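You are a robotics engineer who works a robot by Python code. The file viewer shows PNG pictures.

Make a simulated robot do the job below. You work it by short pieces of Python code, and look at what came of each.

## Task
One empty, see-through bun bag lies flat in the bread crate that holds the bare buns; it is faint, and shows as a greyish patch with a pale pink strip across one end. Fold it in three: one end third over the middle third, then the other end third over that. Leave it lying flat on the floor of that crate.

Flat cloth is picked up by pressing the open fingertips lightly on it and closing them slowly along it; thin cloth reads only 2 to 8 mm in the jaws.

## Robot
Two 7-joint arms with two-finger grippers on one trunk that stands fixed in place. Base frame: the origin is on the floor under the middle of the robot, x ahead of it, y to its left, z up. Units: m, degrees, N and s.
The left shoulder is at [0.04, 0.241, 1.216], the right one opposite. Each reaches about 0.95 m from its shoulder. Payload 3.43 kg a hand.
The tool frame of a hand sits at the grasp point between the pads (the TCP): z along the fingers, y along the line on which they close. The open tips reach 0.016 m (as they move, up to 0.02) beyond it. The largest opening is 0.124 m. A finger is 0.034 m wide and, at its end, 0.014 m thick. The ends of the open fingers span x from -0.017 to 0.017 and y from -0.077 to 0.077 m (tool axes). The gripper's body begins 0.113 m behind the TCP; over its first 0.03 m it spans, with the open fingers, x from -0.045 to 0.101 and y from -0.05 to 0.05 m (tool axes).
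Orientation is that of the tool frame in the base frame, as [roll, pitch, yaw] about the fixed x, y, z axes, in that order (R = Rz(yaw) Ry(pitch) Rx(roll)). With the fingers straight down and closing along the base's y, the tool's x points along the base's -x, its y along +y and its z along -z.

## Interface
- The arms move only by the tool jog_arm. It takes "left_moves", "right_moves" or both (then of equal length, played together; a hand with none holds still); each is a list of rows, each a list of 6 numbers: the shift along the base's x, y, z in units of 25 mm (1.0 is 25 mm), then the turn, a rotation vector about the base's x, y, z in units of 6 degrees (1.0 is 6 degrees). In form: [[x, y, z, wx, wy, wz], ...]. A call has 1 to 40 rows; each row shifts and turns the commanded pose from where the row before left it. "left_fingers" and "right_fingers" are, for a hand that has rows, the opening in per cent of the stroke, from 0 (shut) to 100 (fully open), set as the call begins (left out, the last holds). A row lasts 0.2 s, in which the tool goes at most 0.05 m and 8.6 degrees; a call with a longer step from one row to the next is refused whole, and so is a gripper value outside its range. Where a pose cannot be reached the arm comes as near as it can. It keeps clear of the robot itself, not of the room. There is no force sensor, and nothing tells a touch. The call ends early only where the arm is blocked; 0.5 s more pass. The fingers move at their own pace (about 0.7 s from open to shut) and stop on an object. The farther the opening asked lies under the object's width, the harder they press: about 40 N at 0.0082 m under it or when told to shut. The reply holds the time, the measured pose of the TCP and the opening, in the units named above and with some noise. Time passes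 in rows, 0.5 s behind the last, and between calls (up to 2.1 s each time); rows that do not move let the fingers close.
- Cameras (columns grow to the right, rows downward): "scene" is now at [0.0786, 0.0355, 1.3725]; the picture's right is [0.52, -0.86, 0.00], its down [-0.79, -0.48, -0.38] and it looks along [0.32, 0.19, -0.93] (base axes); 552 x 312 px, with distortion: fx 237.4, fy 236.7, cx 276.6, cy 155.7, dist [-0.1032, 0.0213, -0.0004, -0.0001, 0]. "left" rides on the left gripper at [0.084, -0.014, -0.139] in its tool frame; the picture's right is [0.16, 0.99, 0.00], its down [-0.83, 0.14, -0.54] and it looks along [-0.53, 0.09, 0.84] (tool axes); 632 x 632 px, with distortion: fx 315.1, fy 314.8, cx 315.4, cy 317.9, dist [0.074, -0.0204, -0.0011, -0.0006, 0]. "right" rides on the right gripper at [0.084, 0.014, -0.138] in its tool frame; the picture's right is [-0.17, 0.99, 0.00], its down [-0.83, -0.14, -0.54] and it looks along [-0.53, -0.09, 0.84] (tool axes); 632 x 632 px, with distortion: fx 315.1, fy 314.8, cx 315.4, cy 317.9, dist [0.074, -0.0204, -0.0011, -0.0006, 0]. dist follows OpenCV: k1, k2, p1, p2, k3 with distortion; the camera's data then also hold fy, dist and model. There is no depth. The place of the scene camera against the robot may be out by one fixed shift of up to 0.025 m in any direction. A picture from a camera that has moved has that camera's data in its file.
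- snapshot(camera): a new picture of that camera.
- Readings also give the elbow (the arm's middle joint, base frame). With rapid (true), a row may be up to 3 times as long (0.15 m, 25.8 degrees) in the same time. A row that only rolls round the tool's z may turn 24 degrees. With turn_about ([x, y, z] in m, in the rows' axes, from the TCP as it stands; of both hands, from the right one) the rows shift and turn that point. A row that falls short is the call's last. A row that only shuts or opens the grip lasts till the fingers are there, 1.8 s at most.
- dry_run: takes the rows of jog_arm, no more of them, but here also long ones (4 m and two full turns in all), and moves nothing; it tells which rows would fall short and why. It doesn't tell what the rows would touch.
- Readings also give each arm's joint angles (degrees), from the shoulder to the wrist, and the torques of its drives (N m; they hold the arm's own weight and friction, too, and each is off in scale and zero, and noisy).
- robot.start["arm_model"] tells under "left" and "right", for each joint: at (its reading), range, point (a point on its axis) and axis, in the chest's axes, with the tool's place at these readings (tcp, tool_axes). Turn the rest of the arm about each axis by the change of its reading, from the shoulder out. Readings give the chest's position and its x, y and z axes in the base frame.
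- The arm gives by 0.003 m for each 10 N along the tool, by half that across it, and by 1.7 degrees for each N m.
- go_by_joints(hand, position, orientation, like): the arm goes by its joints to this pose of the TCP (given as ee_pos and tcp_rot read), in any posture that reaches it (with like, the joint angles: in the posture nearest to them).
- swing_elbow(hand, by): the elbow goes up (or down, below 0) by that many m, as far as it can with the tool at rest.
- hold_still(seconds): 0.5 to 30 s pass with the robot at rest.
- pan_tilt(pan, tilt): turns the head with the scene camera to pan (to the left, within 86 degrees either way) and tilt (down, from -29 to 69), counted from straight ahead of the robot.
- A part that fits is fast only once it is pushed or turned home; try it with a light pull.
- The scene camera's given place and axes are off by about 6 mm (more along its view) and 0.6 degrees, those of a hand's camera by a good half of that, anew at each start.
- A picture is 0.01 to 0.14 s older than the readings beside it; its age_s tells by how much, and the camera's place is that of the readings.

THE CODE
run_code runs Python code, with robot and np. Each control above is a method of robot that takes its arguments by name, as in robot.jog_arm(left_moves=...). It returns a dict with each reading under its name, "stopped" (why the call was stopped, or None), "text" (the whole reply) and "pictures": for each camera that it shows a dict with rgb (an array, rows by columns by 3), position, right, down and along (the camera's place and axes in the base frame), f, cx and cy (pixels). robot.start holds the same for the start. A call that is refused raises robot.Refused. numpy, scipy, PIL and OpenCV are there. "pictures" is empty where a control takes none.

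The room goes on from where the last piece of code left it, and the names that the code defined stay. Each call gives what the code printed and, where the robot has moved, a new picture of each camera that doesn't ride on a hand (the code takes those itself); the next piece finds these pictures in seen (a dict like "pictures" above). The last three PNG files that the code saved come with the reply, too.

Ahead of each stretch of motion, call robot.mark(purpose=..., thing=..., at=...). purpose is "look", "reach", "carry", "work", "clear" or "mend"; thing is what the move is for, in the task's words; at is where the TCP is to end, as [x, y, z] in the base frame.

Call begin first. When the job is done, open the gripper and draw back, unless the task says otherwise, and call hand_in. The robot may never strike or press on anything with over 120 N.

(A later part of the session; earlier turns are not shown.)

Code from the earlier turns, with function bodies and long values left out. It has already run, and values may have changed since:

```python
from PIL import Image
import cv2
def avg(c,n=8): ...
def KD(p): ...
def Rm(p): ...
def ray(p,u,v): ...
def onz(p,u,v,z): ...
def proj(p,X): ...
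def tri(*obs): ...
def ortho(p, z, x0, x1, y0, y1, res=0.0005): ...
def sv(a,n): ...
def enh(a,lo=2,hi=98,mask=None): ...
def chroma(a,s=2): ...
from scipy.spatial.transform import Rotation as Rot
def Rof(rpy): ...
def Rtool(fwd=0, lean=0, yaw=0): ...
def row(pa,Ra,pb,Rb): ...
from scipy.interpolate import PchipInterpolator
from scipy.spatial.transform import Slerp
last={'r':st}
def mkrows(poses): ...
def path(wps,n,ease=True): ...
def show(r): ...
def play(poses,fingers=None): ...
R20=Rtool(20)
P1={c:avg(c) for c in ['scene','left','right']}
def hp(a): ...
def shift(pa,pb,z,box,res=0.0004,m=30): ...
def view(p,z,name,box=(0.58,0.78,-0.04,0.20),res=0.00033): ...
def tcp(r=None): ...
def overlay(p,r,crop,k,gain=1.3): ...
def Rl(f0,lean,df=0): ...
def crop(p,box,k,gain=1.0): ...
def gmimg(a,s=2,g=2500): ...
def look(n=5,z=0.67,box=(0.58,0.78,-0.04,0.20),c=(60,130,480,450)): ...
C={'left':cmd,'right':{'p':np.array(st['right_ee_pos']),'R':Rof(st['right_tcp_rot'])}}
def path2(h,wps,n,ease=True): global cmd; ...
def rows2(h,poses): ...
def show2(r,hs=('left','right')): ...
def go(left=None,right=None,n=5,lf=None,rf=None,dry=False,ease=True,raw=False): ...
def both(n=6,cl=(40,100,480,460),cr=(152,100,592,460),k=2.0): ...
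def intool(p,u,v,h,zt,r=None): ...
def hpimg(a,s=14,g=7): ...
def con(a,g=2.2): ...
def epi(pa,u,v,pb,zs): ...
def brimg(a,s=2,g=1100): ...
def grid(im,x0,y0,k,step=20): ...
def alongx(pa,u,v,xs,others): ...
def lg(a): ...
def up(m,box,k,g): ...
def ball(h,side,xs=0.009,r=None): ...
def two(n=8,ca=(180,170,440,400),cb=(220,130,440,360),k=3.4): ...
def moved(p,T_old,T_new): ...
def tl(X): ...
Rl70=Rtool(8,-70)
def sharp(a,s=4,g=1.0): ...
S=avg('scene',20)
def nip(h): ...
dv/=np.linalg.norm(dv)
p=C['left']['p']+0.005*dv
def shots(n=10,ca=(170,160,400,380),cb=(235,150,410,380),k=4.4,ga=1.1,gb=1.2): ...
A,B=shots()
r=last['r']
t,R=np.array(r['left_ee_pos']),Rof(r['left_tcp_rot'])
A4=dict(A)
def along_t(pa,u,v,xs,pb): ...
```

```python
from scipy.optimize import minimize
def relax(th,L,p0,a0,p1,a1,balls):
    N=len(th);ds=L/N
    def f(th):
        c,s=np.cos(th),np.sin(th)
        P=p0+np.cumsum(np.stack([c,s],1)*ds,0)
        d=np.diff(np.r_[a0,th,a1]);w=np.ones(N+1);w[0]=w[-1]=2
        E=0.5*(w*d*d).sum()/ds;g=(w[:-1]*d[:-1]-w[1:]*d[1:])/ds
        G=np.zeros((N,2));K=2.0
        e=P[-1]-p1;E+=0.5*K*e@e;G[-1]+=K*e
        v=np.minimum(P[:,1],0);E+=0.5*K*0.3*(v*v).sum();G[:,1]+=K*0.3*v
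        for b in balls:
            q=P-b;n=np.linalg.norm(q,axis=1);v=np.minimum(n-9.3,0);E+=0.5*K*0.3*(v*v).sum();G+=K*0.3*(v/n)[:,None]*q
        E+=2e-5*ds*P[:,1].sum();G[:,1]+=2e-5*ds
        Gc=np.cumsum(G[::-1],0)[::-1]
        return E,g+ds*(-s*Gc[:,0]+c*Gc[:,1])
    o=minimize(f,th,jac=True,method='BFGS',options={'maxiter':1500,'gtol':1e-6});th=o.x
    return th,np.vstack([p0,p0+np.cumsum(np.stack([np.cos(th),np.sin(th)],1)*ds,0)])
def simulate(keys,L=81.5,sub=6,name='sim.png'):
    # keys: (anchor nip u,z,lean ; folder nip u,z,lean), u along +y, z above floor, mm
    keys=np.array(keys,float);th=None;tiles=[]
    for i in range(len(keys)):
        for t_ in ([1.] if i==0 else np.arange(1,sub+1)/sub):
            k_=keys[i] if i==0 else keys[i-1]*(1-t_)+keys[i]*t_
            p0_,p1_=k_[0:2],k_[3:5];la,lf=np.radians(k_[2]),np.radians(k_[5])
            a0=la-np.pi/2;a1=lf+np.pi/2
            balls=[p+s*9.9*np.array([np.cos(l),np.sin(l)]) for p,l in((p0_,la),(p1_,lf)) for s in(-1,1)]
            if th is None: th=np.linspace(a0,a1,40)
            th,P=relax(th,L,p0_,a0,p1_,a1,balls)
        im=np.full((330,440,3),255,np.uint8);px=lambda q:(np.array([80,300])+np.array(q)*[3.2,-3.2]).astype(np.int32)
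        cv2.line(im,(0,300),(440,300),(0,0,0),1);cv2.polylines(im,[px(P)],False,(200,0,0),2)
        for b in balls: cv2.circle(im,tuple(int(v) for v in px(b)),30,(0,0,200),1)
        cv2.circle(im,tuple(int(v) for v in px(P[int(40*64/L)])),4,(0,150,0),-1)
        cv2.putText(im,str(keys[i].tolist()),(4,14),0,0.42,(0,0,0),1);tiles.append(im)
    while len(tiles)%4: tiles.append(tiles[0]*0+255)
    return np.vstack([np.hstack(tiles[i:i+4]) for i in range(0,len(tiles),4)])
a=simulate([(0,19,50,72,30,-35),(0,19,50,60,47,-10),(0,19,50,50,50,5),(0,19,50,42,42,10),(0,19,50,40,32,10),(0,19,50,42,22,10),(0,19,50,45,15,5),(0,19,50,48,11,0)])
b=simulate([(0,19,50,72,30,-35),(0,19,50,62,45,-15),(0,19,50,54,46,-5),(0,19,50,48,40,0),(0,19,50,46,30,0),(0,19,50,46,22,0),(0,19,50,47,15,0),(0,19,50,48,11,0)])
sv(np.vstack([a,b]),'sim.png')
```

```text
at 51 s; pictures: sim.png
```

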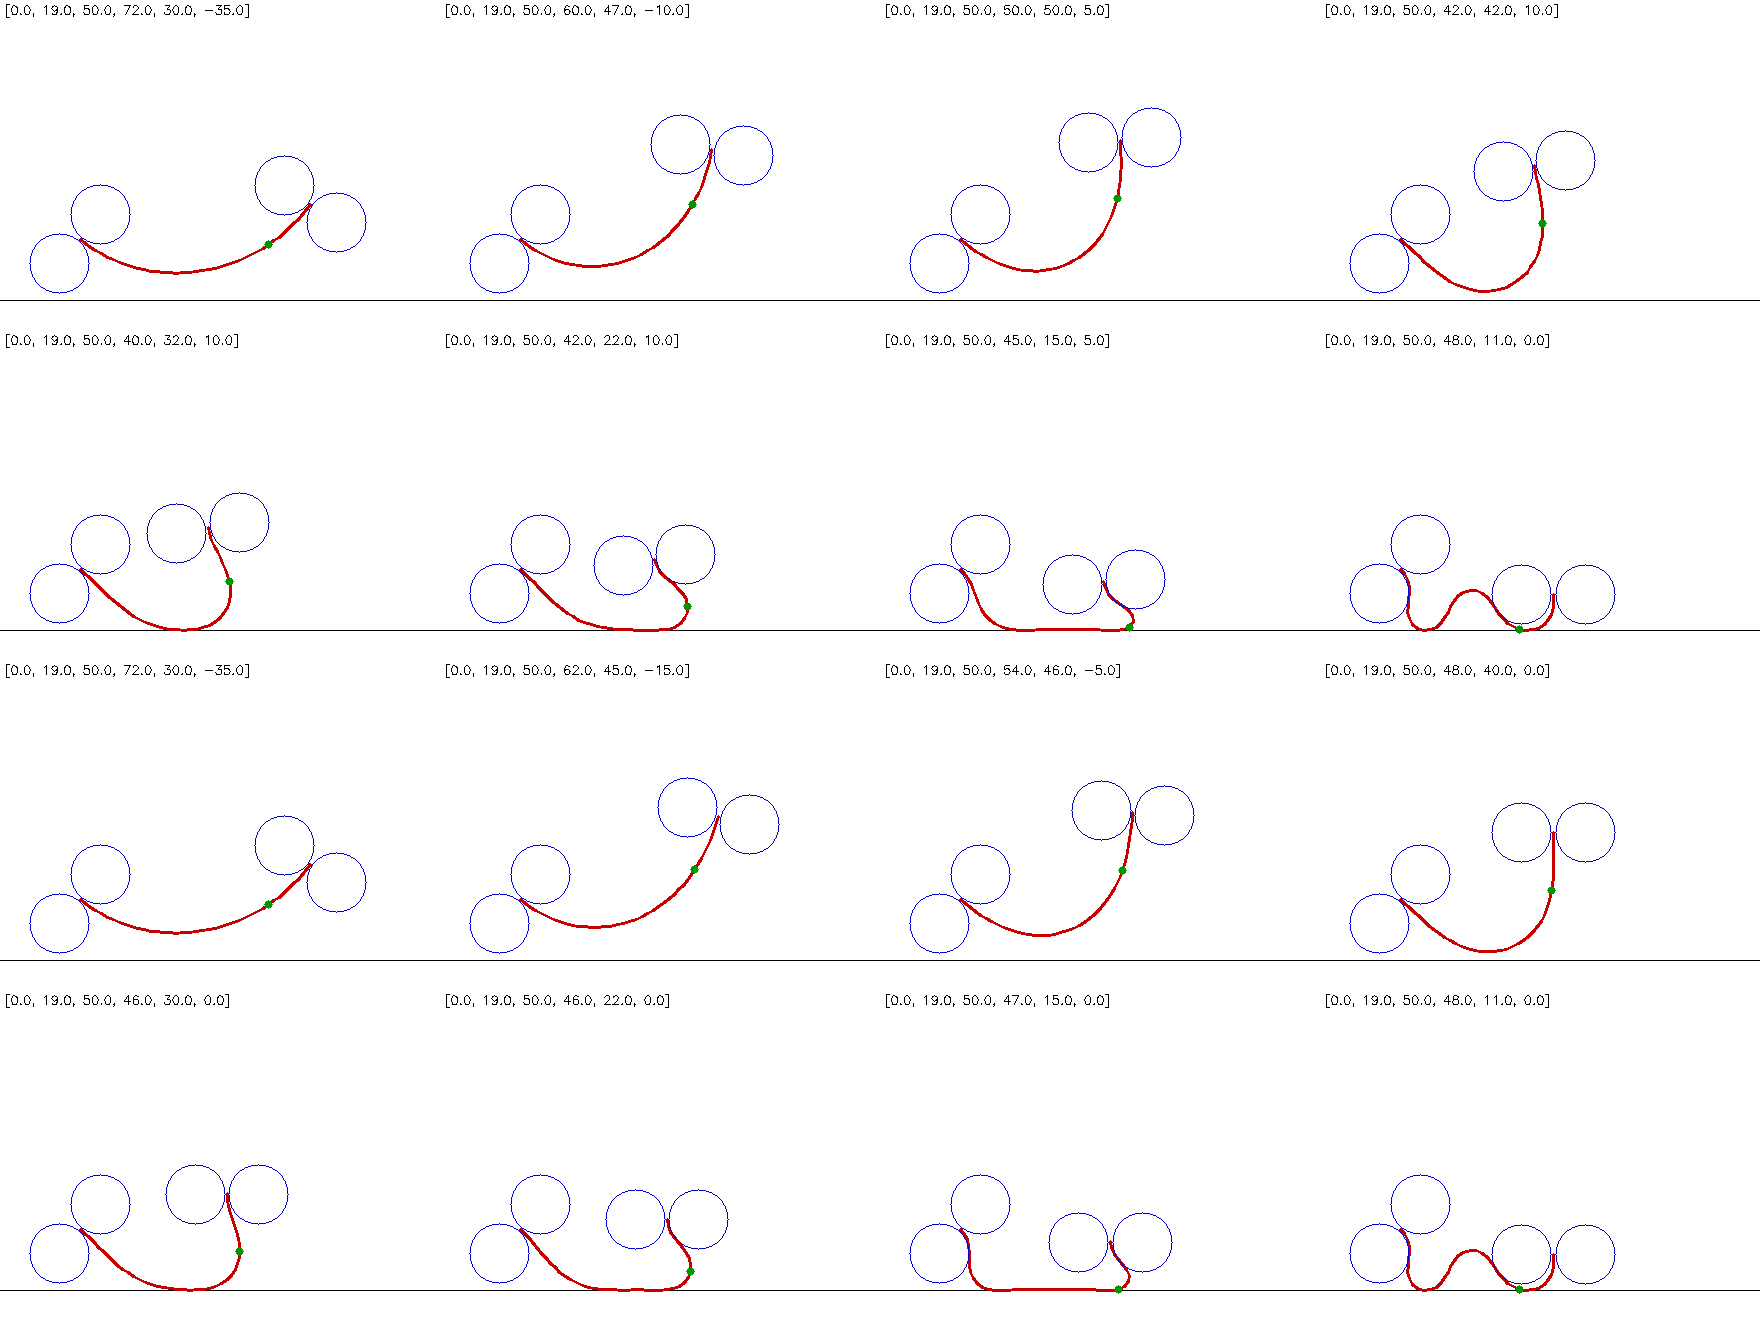

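```python
def tool_on_x(p,u,v,t,R,x):
    o=R.inv().apply(p['position']-t);d=R.inv().apply(ray(p,u,v));return ((o+d*(x-o[0])/d[0])*1000).round(1)
for uv in [(197,965),(1078,1040),(210,1015),(330,790),(940,830),(440,650),(830,660),(215,1050),(1090,1090)]:
    print(uv,tool_on_x(P1['left'],uv[0]/2,uv[1]/2,np.array([0.6538,0.1344,0.7564]),R20,0.012))
a=simulate([(0,19,50,72,30,-35),(0,19,50,56,48,-5),(0,19,50,40,44,5),(0,19,50,34,32,8),(0,19,50,34,22,8),(0,19,50,37,16,5),(0,19,50,42,13,2),(0,19,50,45,11,0)])
b=simulate([(0,19,50,72,30,-35),(0,19,50,56,48,-5),(0,19,50,42,44,5),(0,19,50,37,32,10),(0,19,50,37,22,12),(0,19,50,38,16,12),(0,19,50,40,12.5,12),(0,19,50,42,11,2)])
sv(np.vstack([a,b]),'sim.png')
```

```text
(197, 965) [ 12.  -47.9 -98. ]
(1078, 1040) [ 12.   50.2 -97. ]
(210, 1015) [  12.   -44.1 -102.6]
(330, 790) [ 12.  -44.7 -73.6]
(940, 830) [ 12.   46.8 -67.2]
(440, 650) [ 12.  -39.2 -37.5]
(830, 660) [ 12.   41.6 -21.2]
(215, 1050) [  12.   -42.1 -105.5]
(1090, 1090) [  12.    48.2 -102.1]
at 51 s; pictures: sim.png
```

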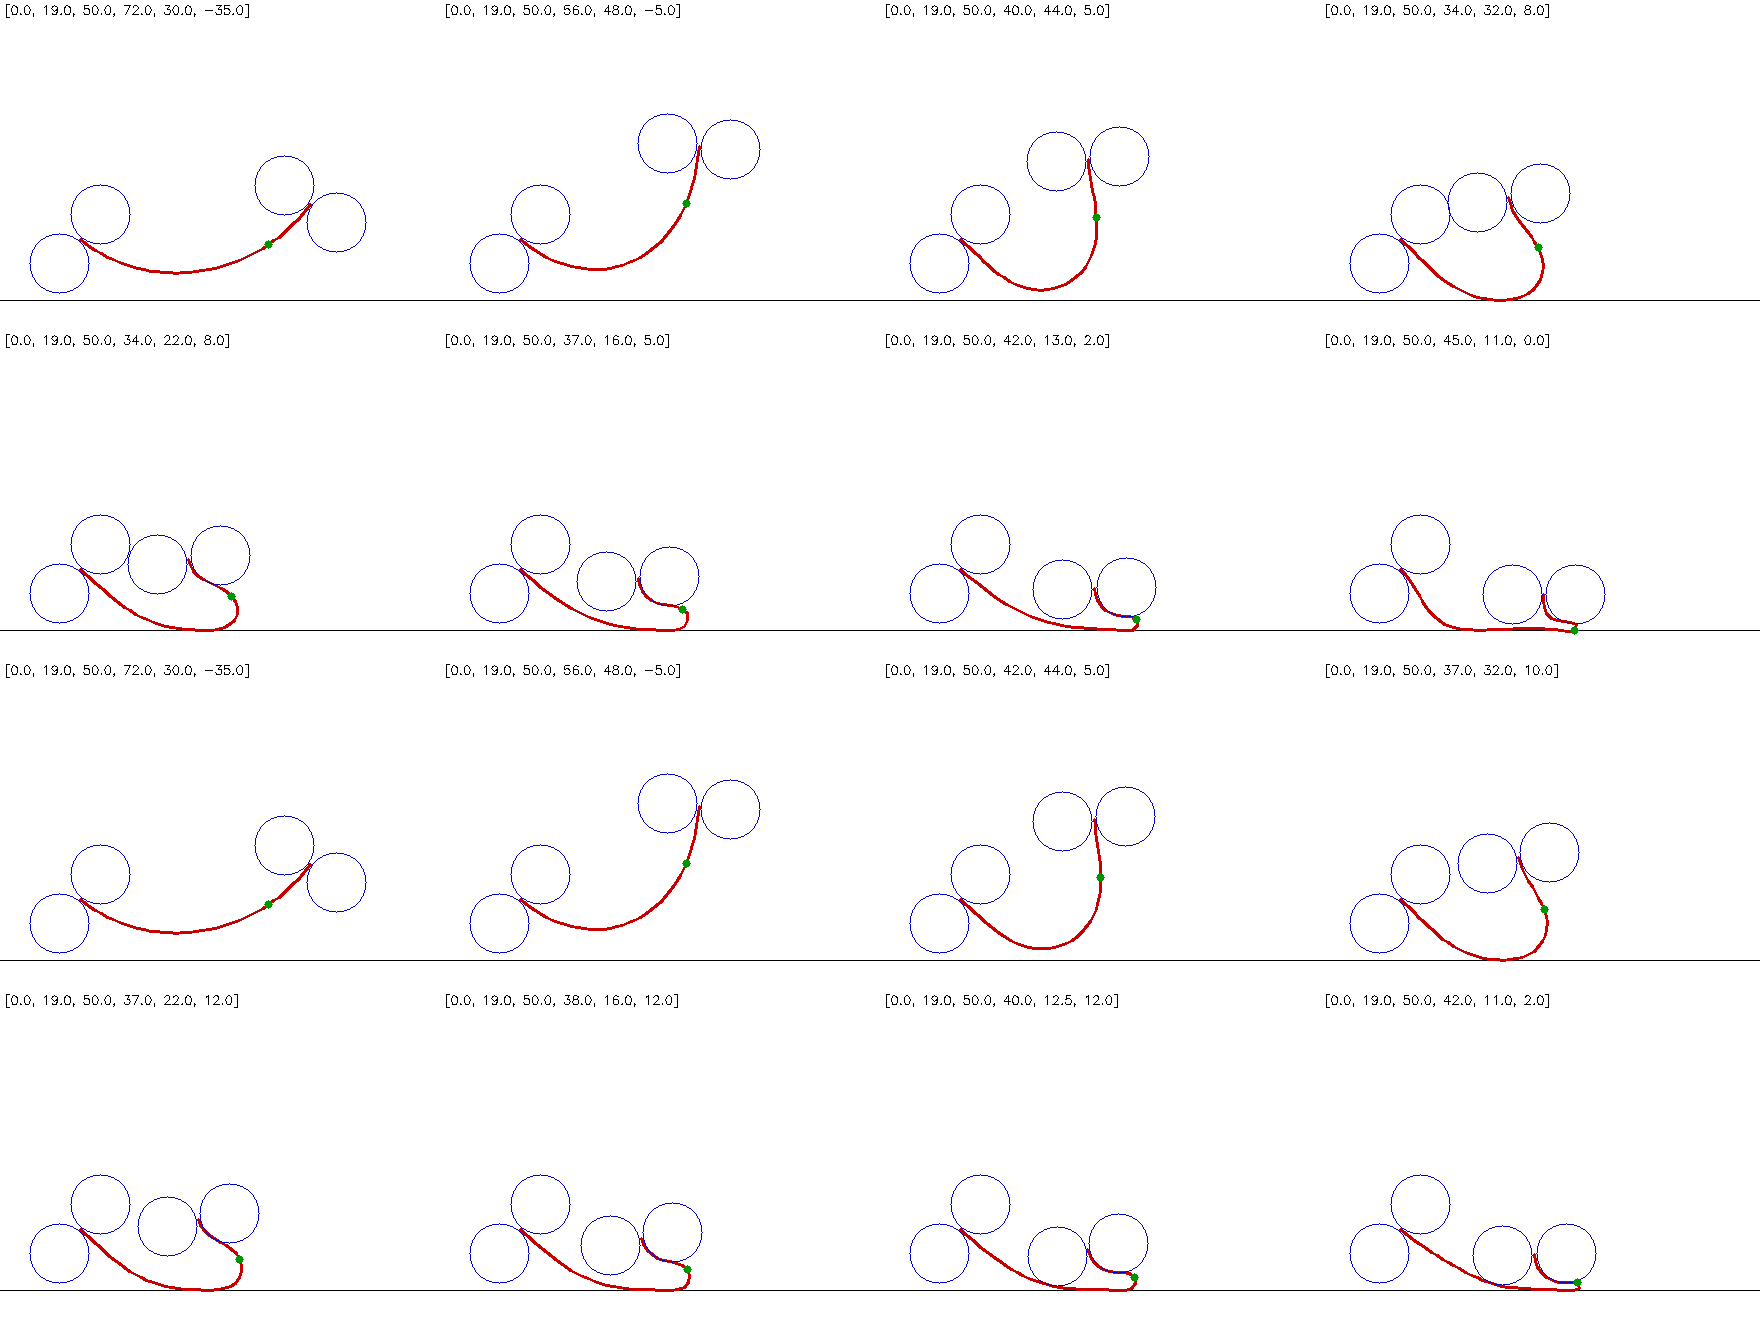

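```python
ZF=0.6685
FR={'O':np.array([0.676,0.062,ZF]),'yaw':-8}
def K(u,z,lean,yaw=None,w=0,fwd=8):
    yaw=FR['yaw'] if yaw is None else yaw
    Rz=Rot.from_euler('z',yaw,degrees=True);R_=Rtool(fwd,lean,yaw)
    n_=FR['O']+Rz.apply(np.array([w,u,z])/1000)
    return (n_-R_.apply([0,0,0.009]),R_)
def sync(h,keys,ns):
    out=[];p,R_=C[h]['p'],C[h]['R']
    ps=np.array([p]+[k_[0] for k_ in keys]);Rs=Rot.concatenate([R_]+[k_[1] for k_ in keys]);s=np.r_[0,np.cumsum(ns)]
    f=PchipInterpolator(s,ps);g=Slerp(s,Rs)
    return [(f(i),g(i)) for i in range(1,s[-1]+1)]
print(nip('left')-FR['O'],nip('right')-FR['O'])
Lk=[K(0,211,-64,0,-5),K(35,162,-38,-3,-3),K(52,92,-12,-6,-1),K(50,49,0)]
Rk=[K(-70,232,83,0,-3),K(-35,160,68,-3,-2),K(-8,70,55,-6,-1),K(0,20,50)]
ns=[2,5,5,5]
Lp,Rp=sync('left',Lk,ns),sync('right',Rk,ns)
for (a,Ra),(b,Rb) in zip(Lp,Rp):
    na,nb=a+Ra.apply([0,0,.009]),b+Rb.apply([0,0,.009])
    print((np.linalg.norm(na-nb)*1000).round(1),'Lheel',(a+Ra.apply([-0.045,0.05,-0.113])).round(3),'Rwrist',(b+Rb.apply([0,0,-0.245])).round(3))
Lf=[K(42,43,6),K(40,32,10),K(38.5,22,11),K(39,16,11),K(40,12.5,11),K(42,10,2)]
go(Lp+Lf,Rp+[Rp[-1]]*6,raw=True,dry=True)
```

```text
[-0.00530413  0.00765381  0.20614016] [-0.00274744 -0.0731215   0.24072323]
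79.1 Lheel [0.698 0.201 0.882] Rwrist [ 0.638 -0.26   0.932]
73.1 Lheel [0.699 0.198 0.89 ] Rwrist [ 0.638 -0.258  0.931]
70.8 Lheel [0.7   0.199 0.899] Rwrist [ 0.635 -0.251  0.935]
70.3 Lheel [0.702 0.204 0.902] Rwrist [ 0.632 -0.241  0.935]
70.6 Lheel [0.704 0.209 0.903] Rwrist [ 0.63  -0.229  0.932]
70.8 Lheel [0.707 0.213 0.901] Rwrist [ 0.627 -0.216  0.927]
70.0 Lheel [0.709 0.213 0.9  ] Rwrist [ 0.625 -0.204  0.923]
68.4 Lheel [0.71  0.21  0.897] Rwrist [ 0.623 -0.193  0.916]
66.9 Lheel [0.712 0.207 0.892] Rwrist [ 0.621 -0.181  0.907]
65.6 Lheel [0.714 0.202 0.886] Rwrist [ 0.62  -0.169  0.897]
64.6 Lheel [0.715 0.195 0.879] Rwrist [ 0.619 -0.157  0.888]
63.9 Lheel [0.716 0.186 0.874] Rwrist [ 0.617 -0.147  0.883]
62.8 Lheel [0.716 0.181 0.867] Rwrist [ 0.617 -0.142  0.874]
61.7 Lheel [0.717 0.176 0.86 ] Rwrist [ 0.616 -0.137  0.866]
60.6 Lheel [0.717 0.171 0.854] Rwrist [ 0.615 -0.132  0.859]
59.3 Lheel [0.717 0.164 0.849] Rwrist [ 0.615 -0.127  0.854]
57.8 Lheel [0.717 0.157 0.845] Rwrist [ 0.614 -0.124  0.85 ]
every row is in reach
at 54 s; pictures: scene
```

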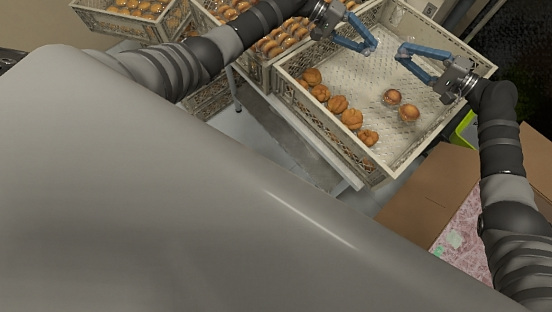

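```python
robot.mark(purpose='carry',thing='bun bag to the crate floor',at=Lp[-1][0].round(4).tolist())
r=go(Lp,Rp,raw=True)
A,B=shots(ca=(150,150,420,400),cb=(230,150,440,400),k=3.8)
```

```text
t 57.5 stopped None
  left [0.6816, 0.1097, 0.729] err mm [-0.1 -2.   2.6] rot err [-0.1  0.1 -0. ] open 0.0014 tau [26.52, 0.35, 7.01, 6.14] q [59.2, 9.3, -66.1, 46.2, 78.3, -88.1, 51.6] elb [0.3623, 0.2718, 1.0381]
  right [0.6731, 0.0545, 0.6944] err mm [-0.7 -0.9  0.2] rot err [-0.  -0.3  0.1] open 0.0019 tau [22.64, -3.35, 3.84, 6.56] q [47.6, 1.7, -49.0, 31.7, 104.4, -53.9, 19.1] elb [0.3253, -0.2269, 0.984]
at 58 s; pictures: scene, f.png
```

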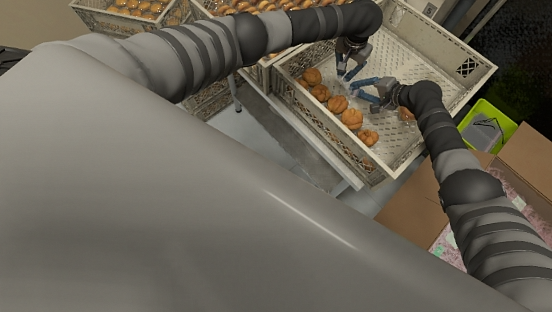

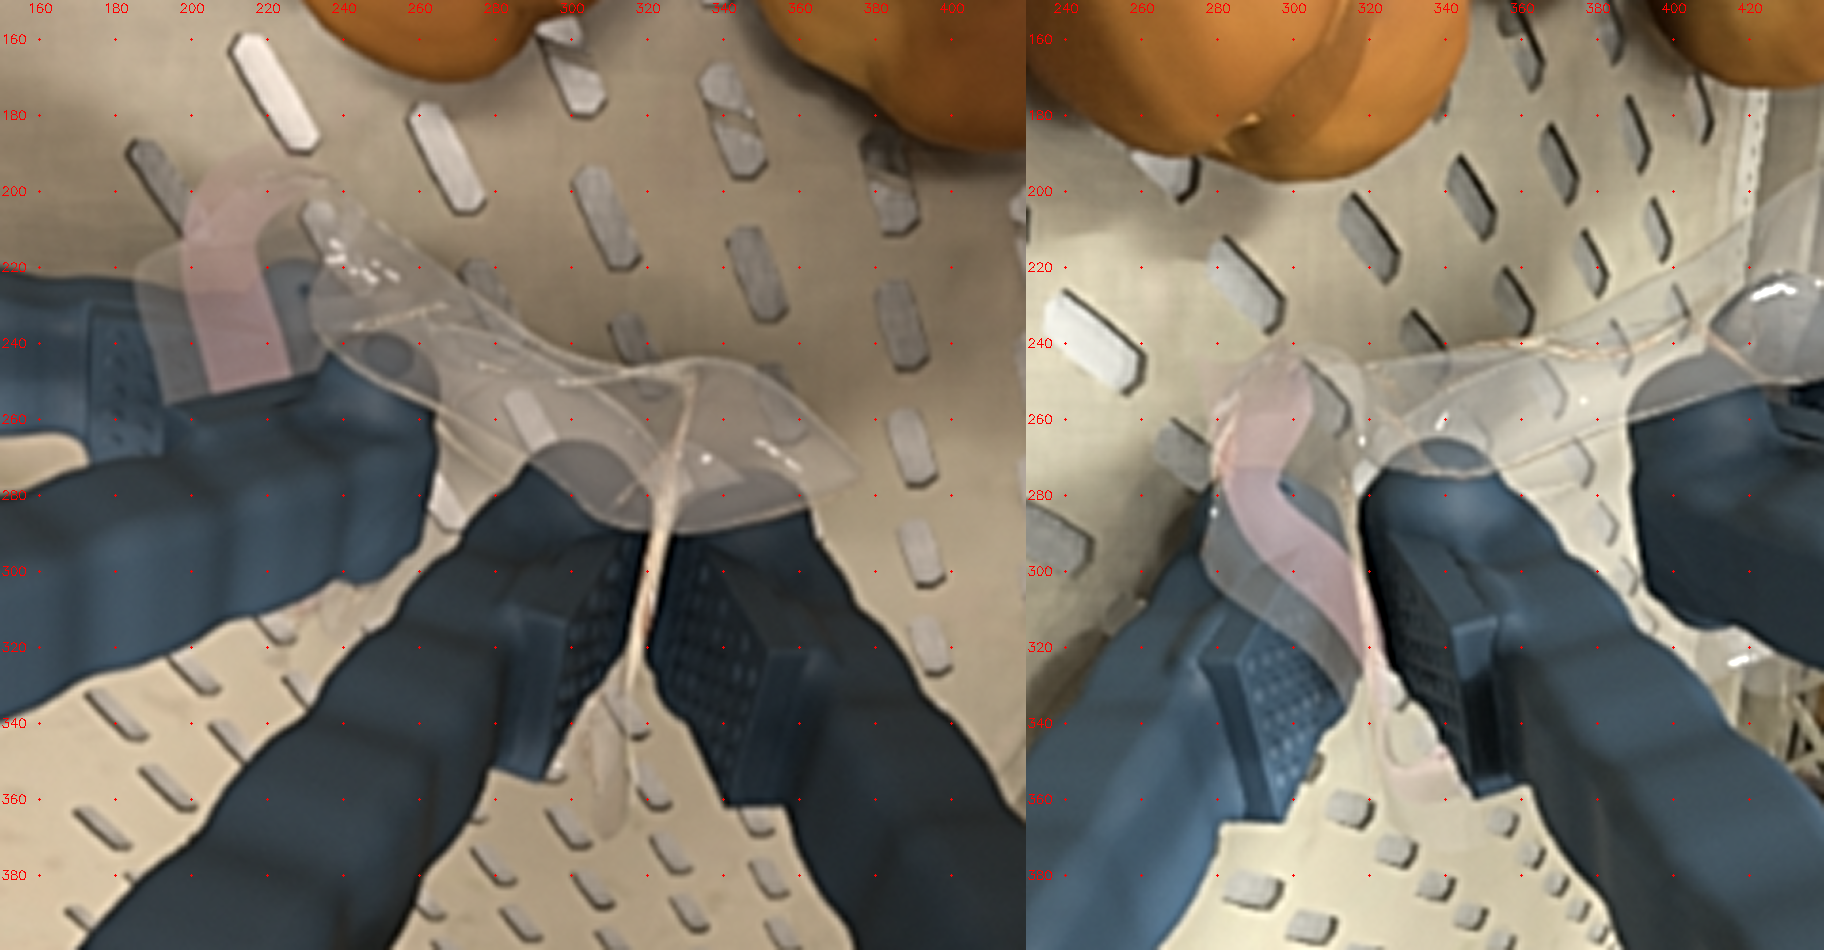

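```python
robot.mark(purpose='mend',thing='puffed near side of the bun bag',at=K(66,75,-5,fwd=8)[0].round(4).tolist())
r=go([K(58,58,-3),K(66,78,-5,w=-5)],[K(-15,19,43)],n=7,lf=25)
def floorview(p,name='v.png',z=0.6705,box=(0.60,0.76,0.0,0.21),res=0.00025,gain=2.0,gg=3000):
    a=ortho(p,z,*box,res);outs=[con(sharp(a,5,0.8),gain),gmimg(a,3,gg)];o2=[]
    for im in outs:
        im=np.ascontiguousarray(np.clip(im,0,255).astype(np.uint8))
        for x in np.arange(np.ceil(box[0]/0.02)*0.02,box[1],0.02):
            v=int((box[1]-x)/res);cv2.putText(im,'%.2f'%x,(2,v+4),0,0.42,(255,0,0),1)
            for y in np.arange(np.ceil(box[2]/0.02)*0.02,box[3],0.02): cv2.circle(im,(int((box[3]-y)/res),v),2,(255,0,0),-1)
        for y in np.arange(np.ceil(box[2]/0.02)*0.02,box[3],0.02): cv2.putText(im,'%.2f'%y,(int((box[3]-y)/res)-14,14),0,0.42,(255,0,0),1)
        o2.append(im)
    sv(np.hstack(o2),name)
A,B=shots(ca=(130,120,420,380),cb=(240,150,480,410),k=3.5,ga=1.25)
floorview(A)
```

```text
t 59.9 stopped None
  left [0.679, 0.1279, 0.7568] err mm [-0.1 -1.1  1.4] rot err [0.1 0.2 0.1] open 0.0309 tau [26.53, 1.64, 8.25, 6.07] q [58.8, 15.0, -62.5, 53.6, 83.9, -91.3, 51.8] elb [0.3571, 0.3078, 1.0411]
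  right [0.671, 0.0424, 0.6946] err mm [-0.8  1.1  0.6] rot err [-0.1 -0.   0.1] open 0.0019 tau [23.26, -2.83, 4.82, 6.07] q [48.7, 4.7, -55.4, 38.7, 96.7, -54.3, 32.4] elb [0.3253, -0.2481, 0.9846]
at 60 s; pictures: scene, f.png, v.png
```

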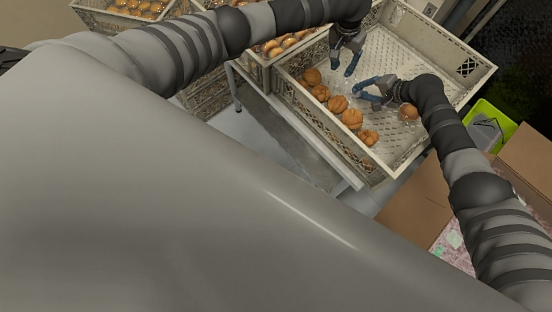

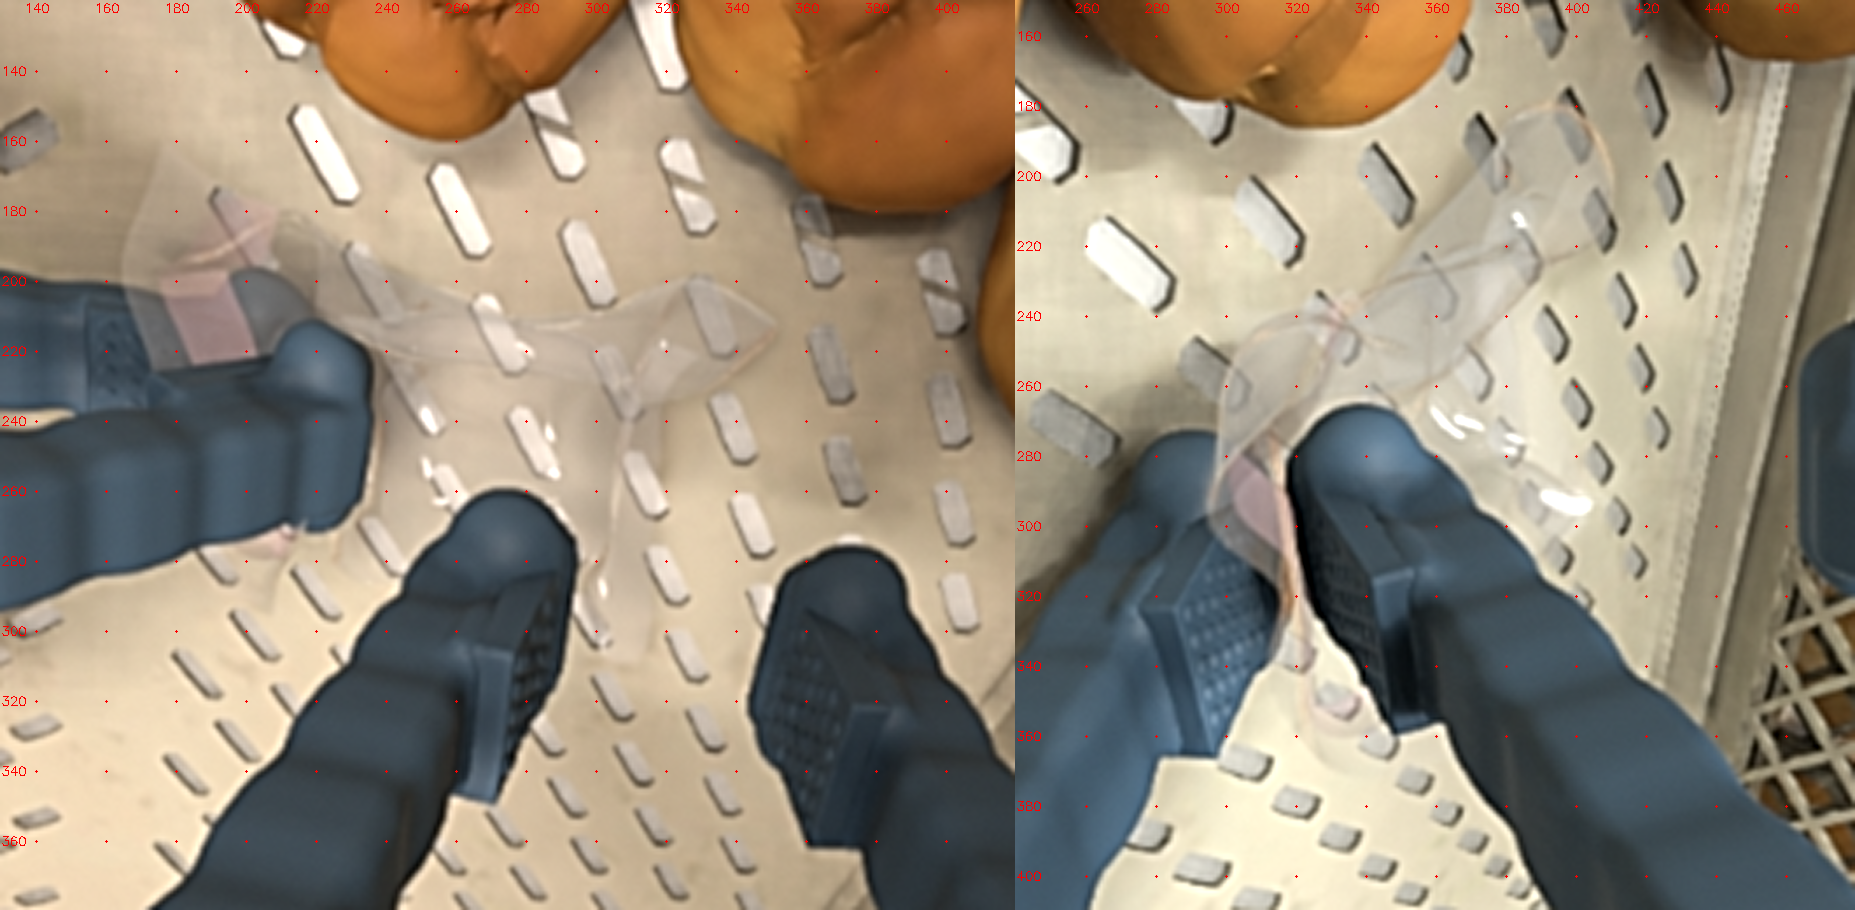

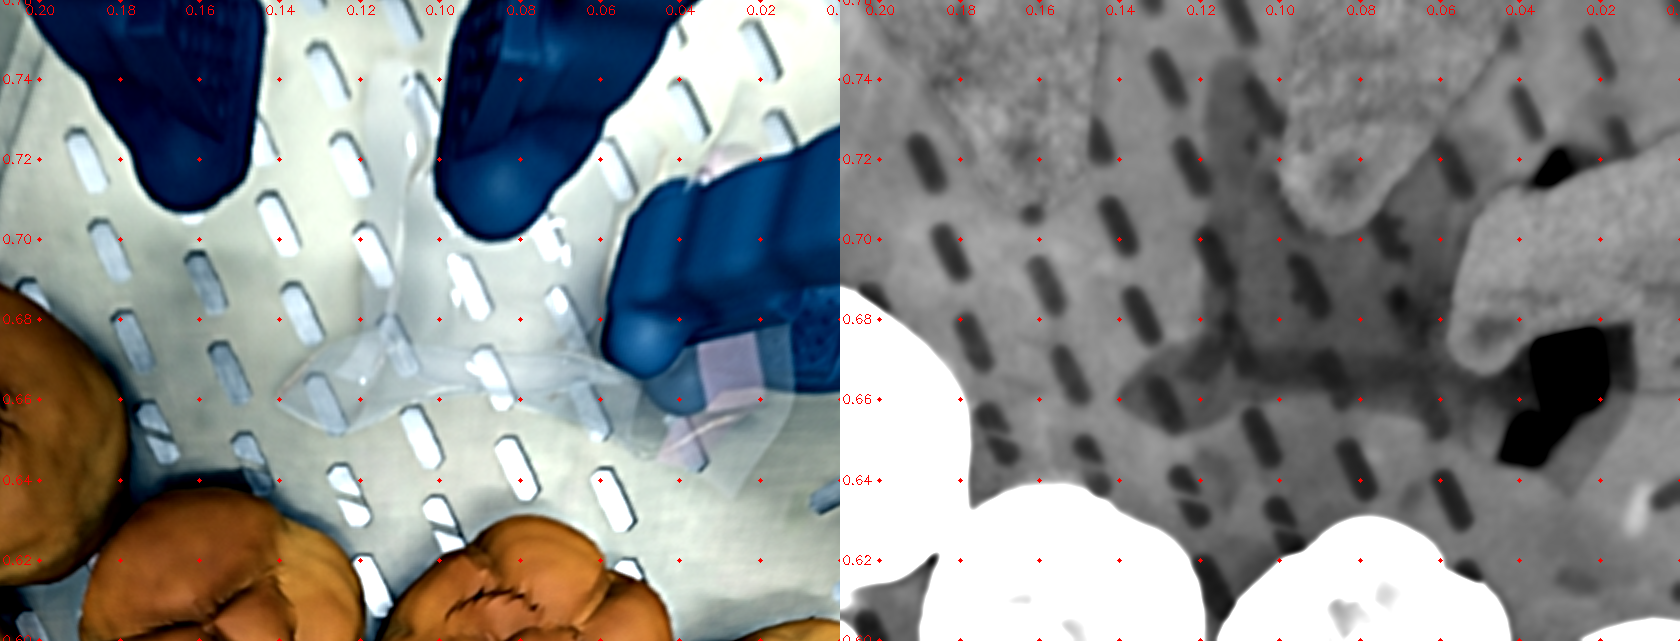

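```python
def cal(A,B):
    A=dict(A);B=dict(B);A['cx']+=5;B['cx']+=2;return A,B
A=avg('left',20);B=avg('right',20);Ac,Bc=cal(A,B)
print(Ac['position'],Bc['position'])
def epiline(im,pa,uv,pb,box,k,col,zs=np.arange(0.668,0.73,0.01)):
    pts=np.array([proj(pb,onz(pa,*uv,z)) for z in zs]);pts=((pts-box[:2]+0.5)*k).astype(np.int32)
    cv2.polylines(im,[pts],False,col,1)
    for q in pts: cv2.circle(im,tuple(int(v) for v in q),2,col,-1)
def pair(Ac,Bc,pts,ca,cb,k,name='f.png',g=2.0):
    a=grid(con(sharp(crop(Ac,ca,k),6,1.0),g),*ca[:2],k);b=grid(con(sharp(crop(Bc,cb,k),6,1.0),g),*cb[:2],k)
    cols=[(255,0,0),(0,160,0),(0,0,255),(200,0,200),(0,170,200),(230,120,0),(0,0,0)]
    for uv,col in zip(pts,cols):
        cv2.circle(a,tuple(int(v) for v in (np.array(uv)-ca[:2]+0.5)*k),6,col,1);epiline(b,Ac,uv,Bc,np.array(cb),k,col)
    h=max(a.shape[0],b.shape[0]);pad=lambda m:np.pad(m,((0,h-m.shape[0]),(0,0),(0,0)))
    sv(np.hstack([pad(a),pad(b)]),name)
pair(Ac,Bc,[(352,212),(309,238),(312,306),(320,255),(330,199),(212,180),(176,160)],(160,140,370,330),(280,160,450,370),5)
```

```text
[0.5786 0.1378 0.8824] [ 0.55973 -0.01938  0.7963 ]
at 64 s; pictures: f.png
```

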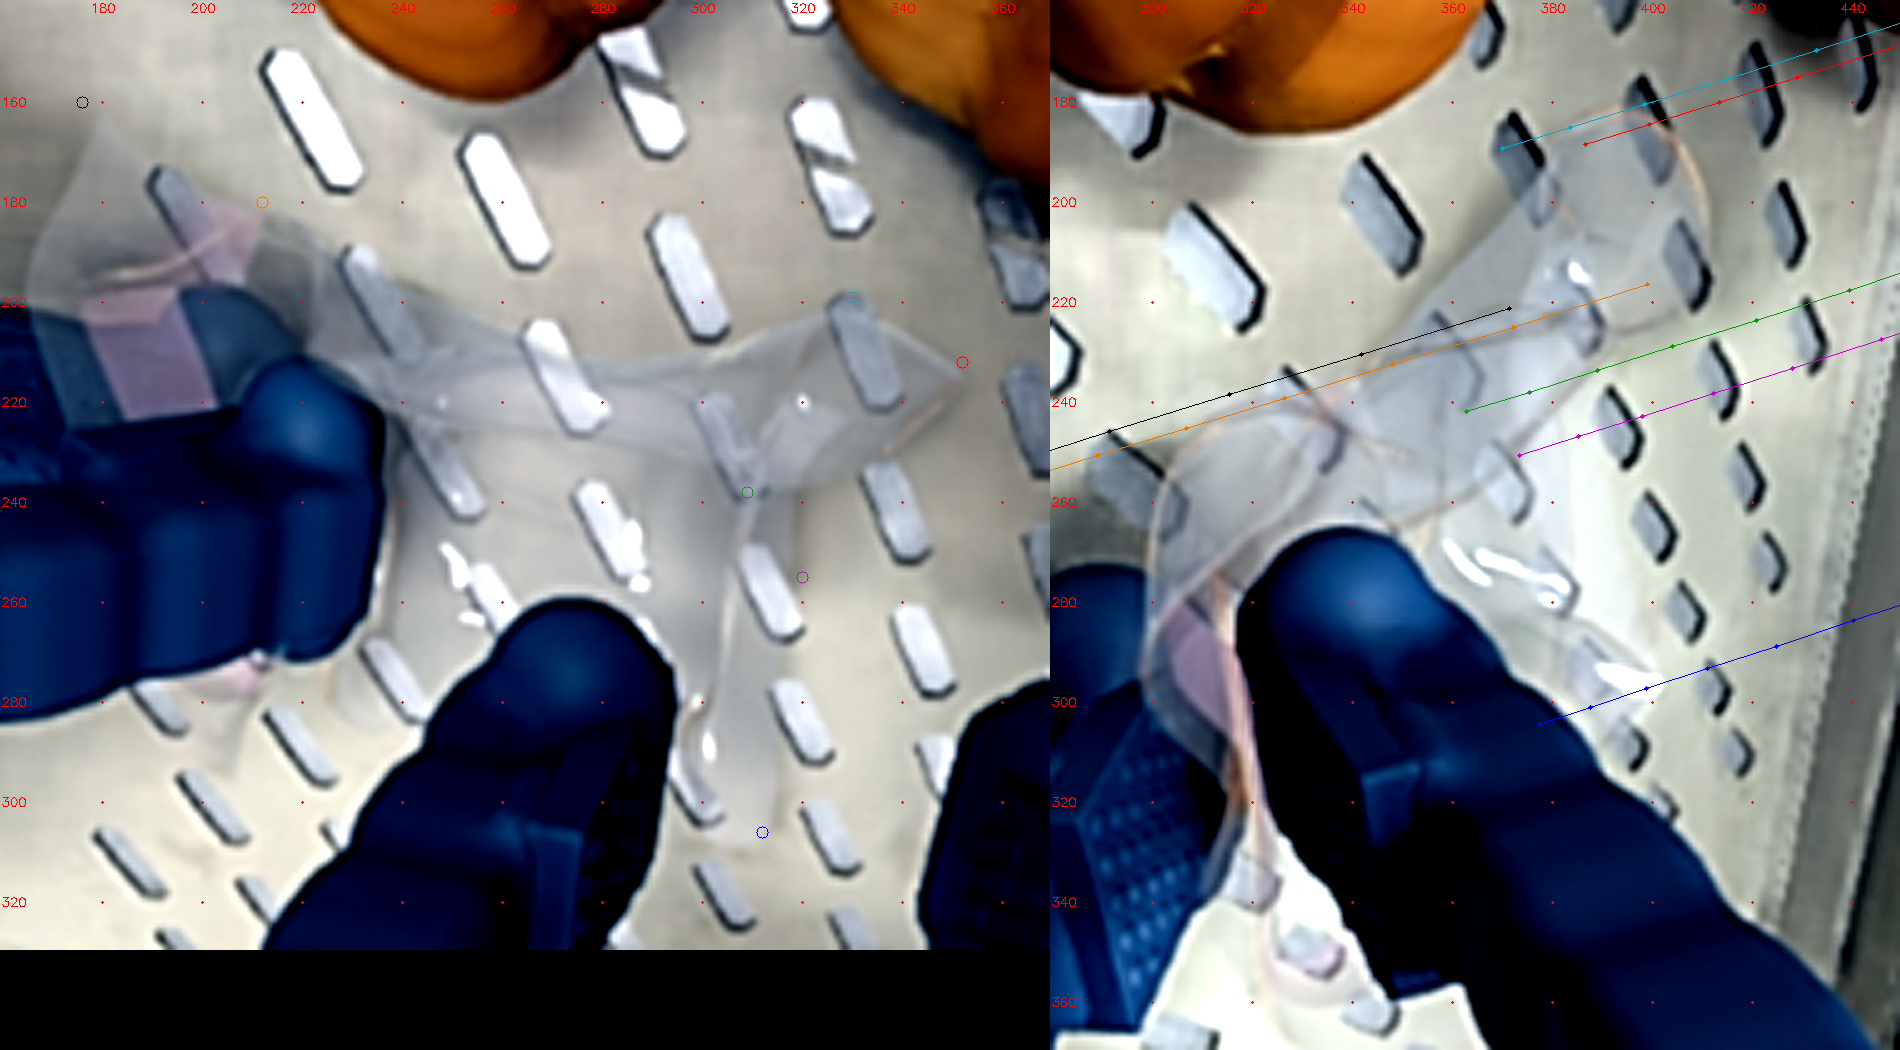

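```python
for nm,uv,z in [('ridge near',(309,238),0.689),('ridge mid',(305,265),0.688),('ridge far',(299,283),0.686),('edge near',(320,245),0.672),('edge mid',(318,270),0.672),('far corner',(312,306),0.686),('near corner',(352,212),0.676),('lens top',(330,199),0.674),('wall ridge',(270,226),0.69),('seam',(270,211),0.68),('mouth corner',(223,188),0.69)]:
    print(nm,onz(Ac,*uv,z).round(4),proj(Bc,onz(Ac,*uv,z)).round())
print(nip('right'))
S=avg('scene',20);a=crop(S,(325,65,375,110),16);sv(np.hstack([sharp(a,10),gmimg(a,8,3000)]),'o.png')
```

```text
ridge near [0.6715 0.1117 0.689 ] [390. 233.]
ridge mid [0.6926 0.1088 0.688 ] [389. 263.]
ridge far [0.7096 0.1039 0.686 ] [385. 286.]
edge near [0.6845 0.1175 0.672 ] [376. 240.]
edge mid [0.7055 0.1165 0.672 ] [379. 265.]
far corner [0.7301 0.114  0.686 ] [396. 298.]
near corner [0.6574 0.1383 0.676 ] [397. 185.]
lens top [0.6507 0.1233 0.674 ] [378. 187.]
wall ridge [0.6649 0.0863 0.69  ] [363. 249.]
seam [0.6591 0.0845 0.68  ] [346. 238.]
mouth corner [0.6435 0.0593 0.69  ] [321. 244.]
[0.6739124  0.04714598 0.6875    ]
at 66 s; pictures: o.png
```

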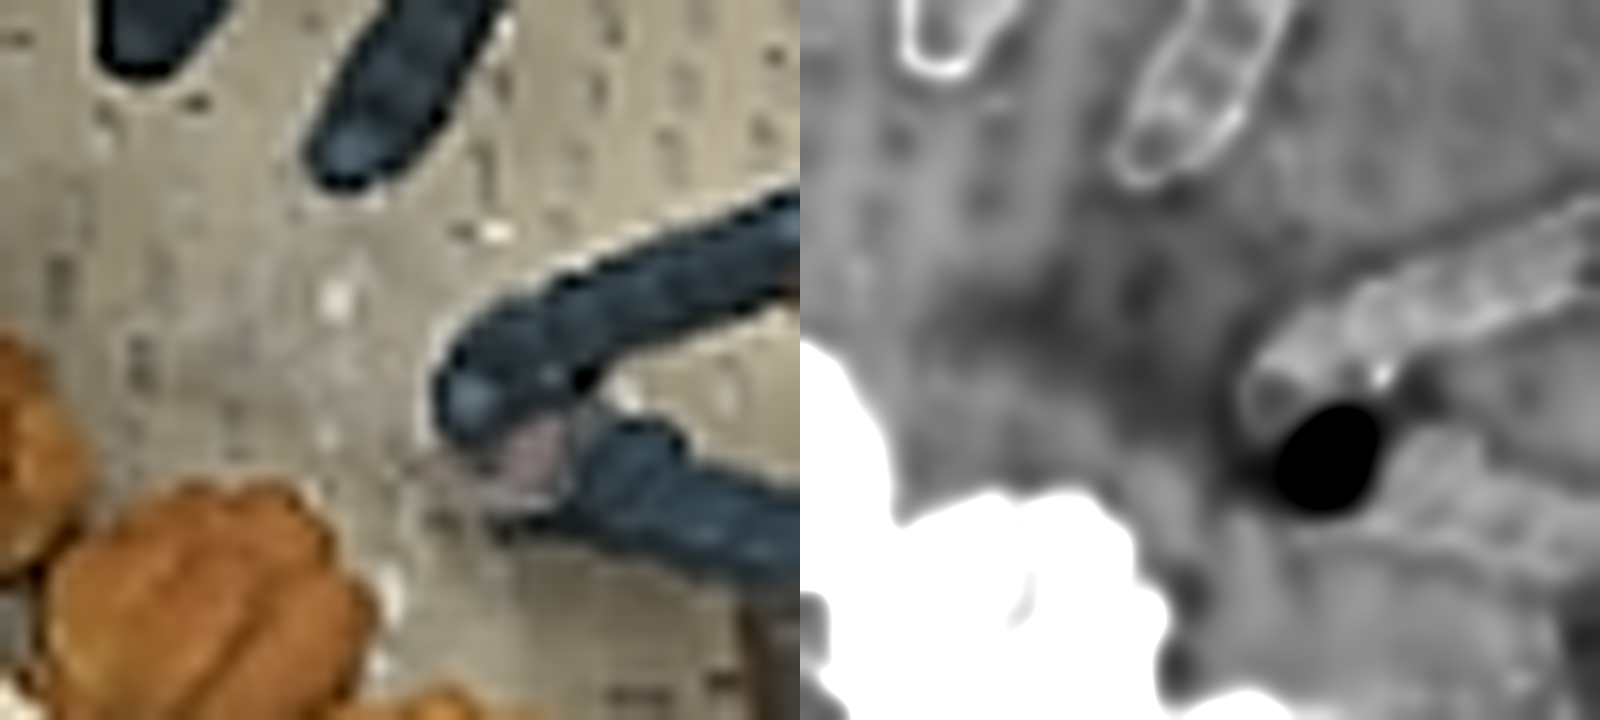

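```python
Lp=sync('left',[K(59,42,0,w=6,fwd=7),K(58,29,0,w=6,fwd=7),K(52,21,0,w=6,fwd=7),K(47,13.5,0,w=6,fwd=7)],[4,2,3,3])
Rp=sync('right',[K(-15,19,43),K(-16,19,43),K(-29,19,40),K(-40,18,38)],[4,2,3,3])
go(Lp,Rp,raw=True,dry=True)
robot.mark(purpose='mend',thing='pleat in the plain end of the bun bag',at=Lp[-1][0].round(4).tolist())
r=go(Lp,Rp,raw=True,lf=4)
A,B=shots(ca=(130,140,420,400),cb=(240,150,480,410),k=3.5,ga=1.25)
```

```text
every row is in reach
t 71.0 stopped None
  left [0.6879, 0.1078, 0.6912] err mm [ 0.5 -0.1  0.3] rot err [0.  0.3 0. ] open 0.0057 tau [26.86, -0.69, 5.34, 5.81] q [59.6, 2.1, -65.2, 30.0, 75.9, -80.7, 41.6] elb [0.3631, 0.224, 1.0369]
  right [0.6692, 0.0188, 0.6937] err mm [0.8 1.7 0.2] rot err [-0.  -0.2 -0.1] open 0.0019 tau [23.4, -2.15, 5.0, 5.6] q [49.8, 8.4, -60.9, 44.2, 93.7, -55.2, 40.5] elb [0.3279, -0.2687, 0.9926]
at 72 s; pictures: scene, f.png
```

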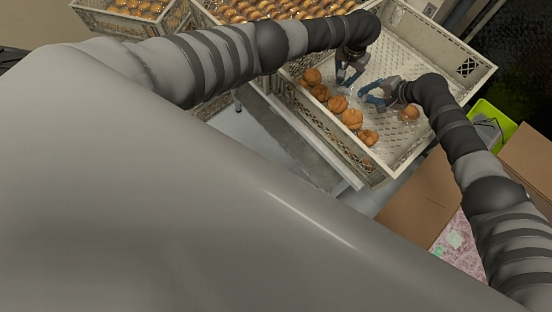

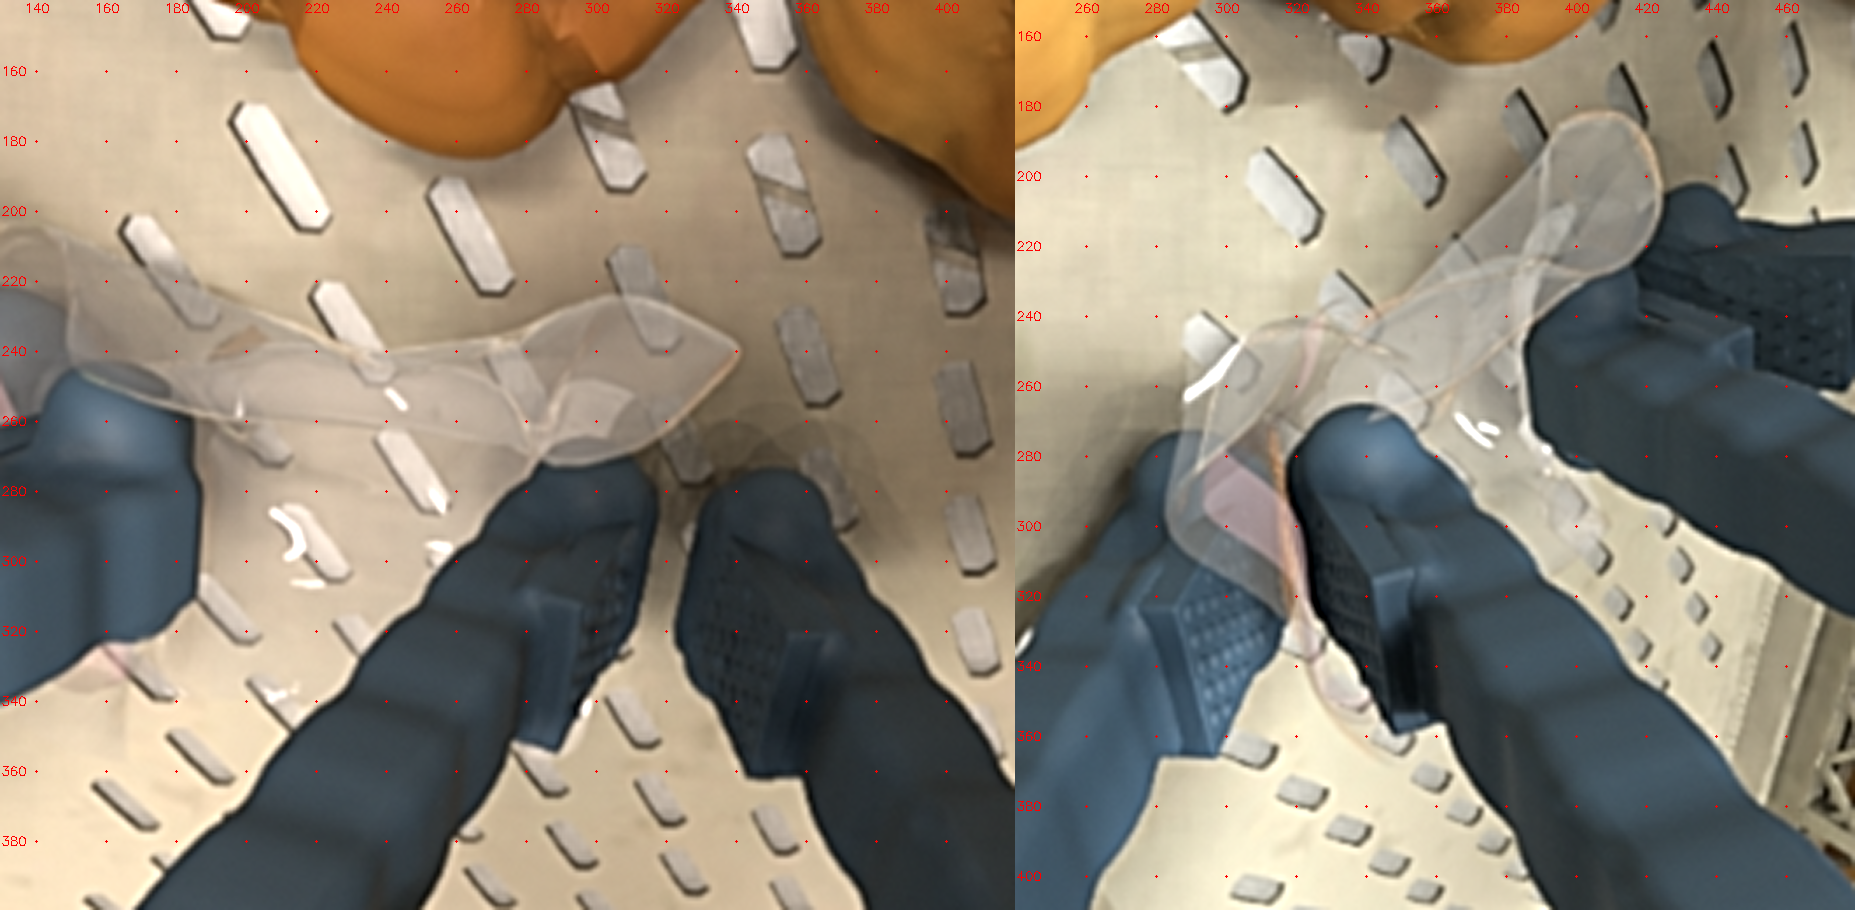

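```python
robot.mark(purpose='mend',thing='pleat in the plain end of the bun bag',at=K(43.5,8,3,w=6,fwd=7)[0].round(4).tolist())
r=go([K(43.5,8,3,w=6,fwd=7)],n=2)
A,B=shots(n=4,ca=(130,140,420,400),cb=(240,150,480,410),k=3.5,ga=1.25)
import shutil;shutil.copy('f.png','f0.png')
r=go(None,[K(-48,18,38)],n=4);show2(r,('left',))
A,B=shots(ca=(100,140,400,400),cb=(240,150,480,410),k=3.5,ga=1.25)
Image.open('f0.png').save('f1.png')
```

```text
t 72.3 stopped None
  left [0.6855, 0.1045, 0.6874] err mm [-1.3  0.6  2. ] rot err [-0.3  0.1 -0.1] open 0.0057 tau [27.26, -0.85, 4.83, 4.95] q [59.8, 0.2, -66.7, 27.9, 73.7, -80.1, 42.7] elb [0.3658, 0.2145, 1.0408]
t 74.5 stopped None
  right [0.6673, 0.0096, 0.6945] err mm [-0.   0.4  1. ] rot err [-0.  -0.2 -0.1] open 0.0019 tau [22.41, -0.96, 5.81, 5.89] q [49.4, 9.6, -60.7, 45.4, 93.9, -55.5, 40.7] elb [0.3246, -0.2742, 0.9855]
t 74.5 stopped None
  left [0.6853, 0.1044, 0.6871] err mm [-1.5  0.5  1.7] rot err [-0.2  0.2 -0.1] open 0.0057 tau [26.96, -1.0, 5.01, 5.13] q [59.8, 0.2, -66.8, 27.9, 73.6, -80.1, 42.8] elb [0.3658, 0.2145, 1.0408]
at 75 s; pictures: scene, f0.png, f.png, f1.png
```

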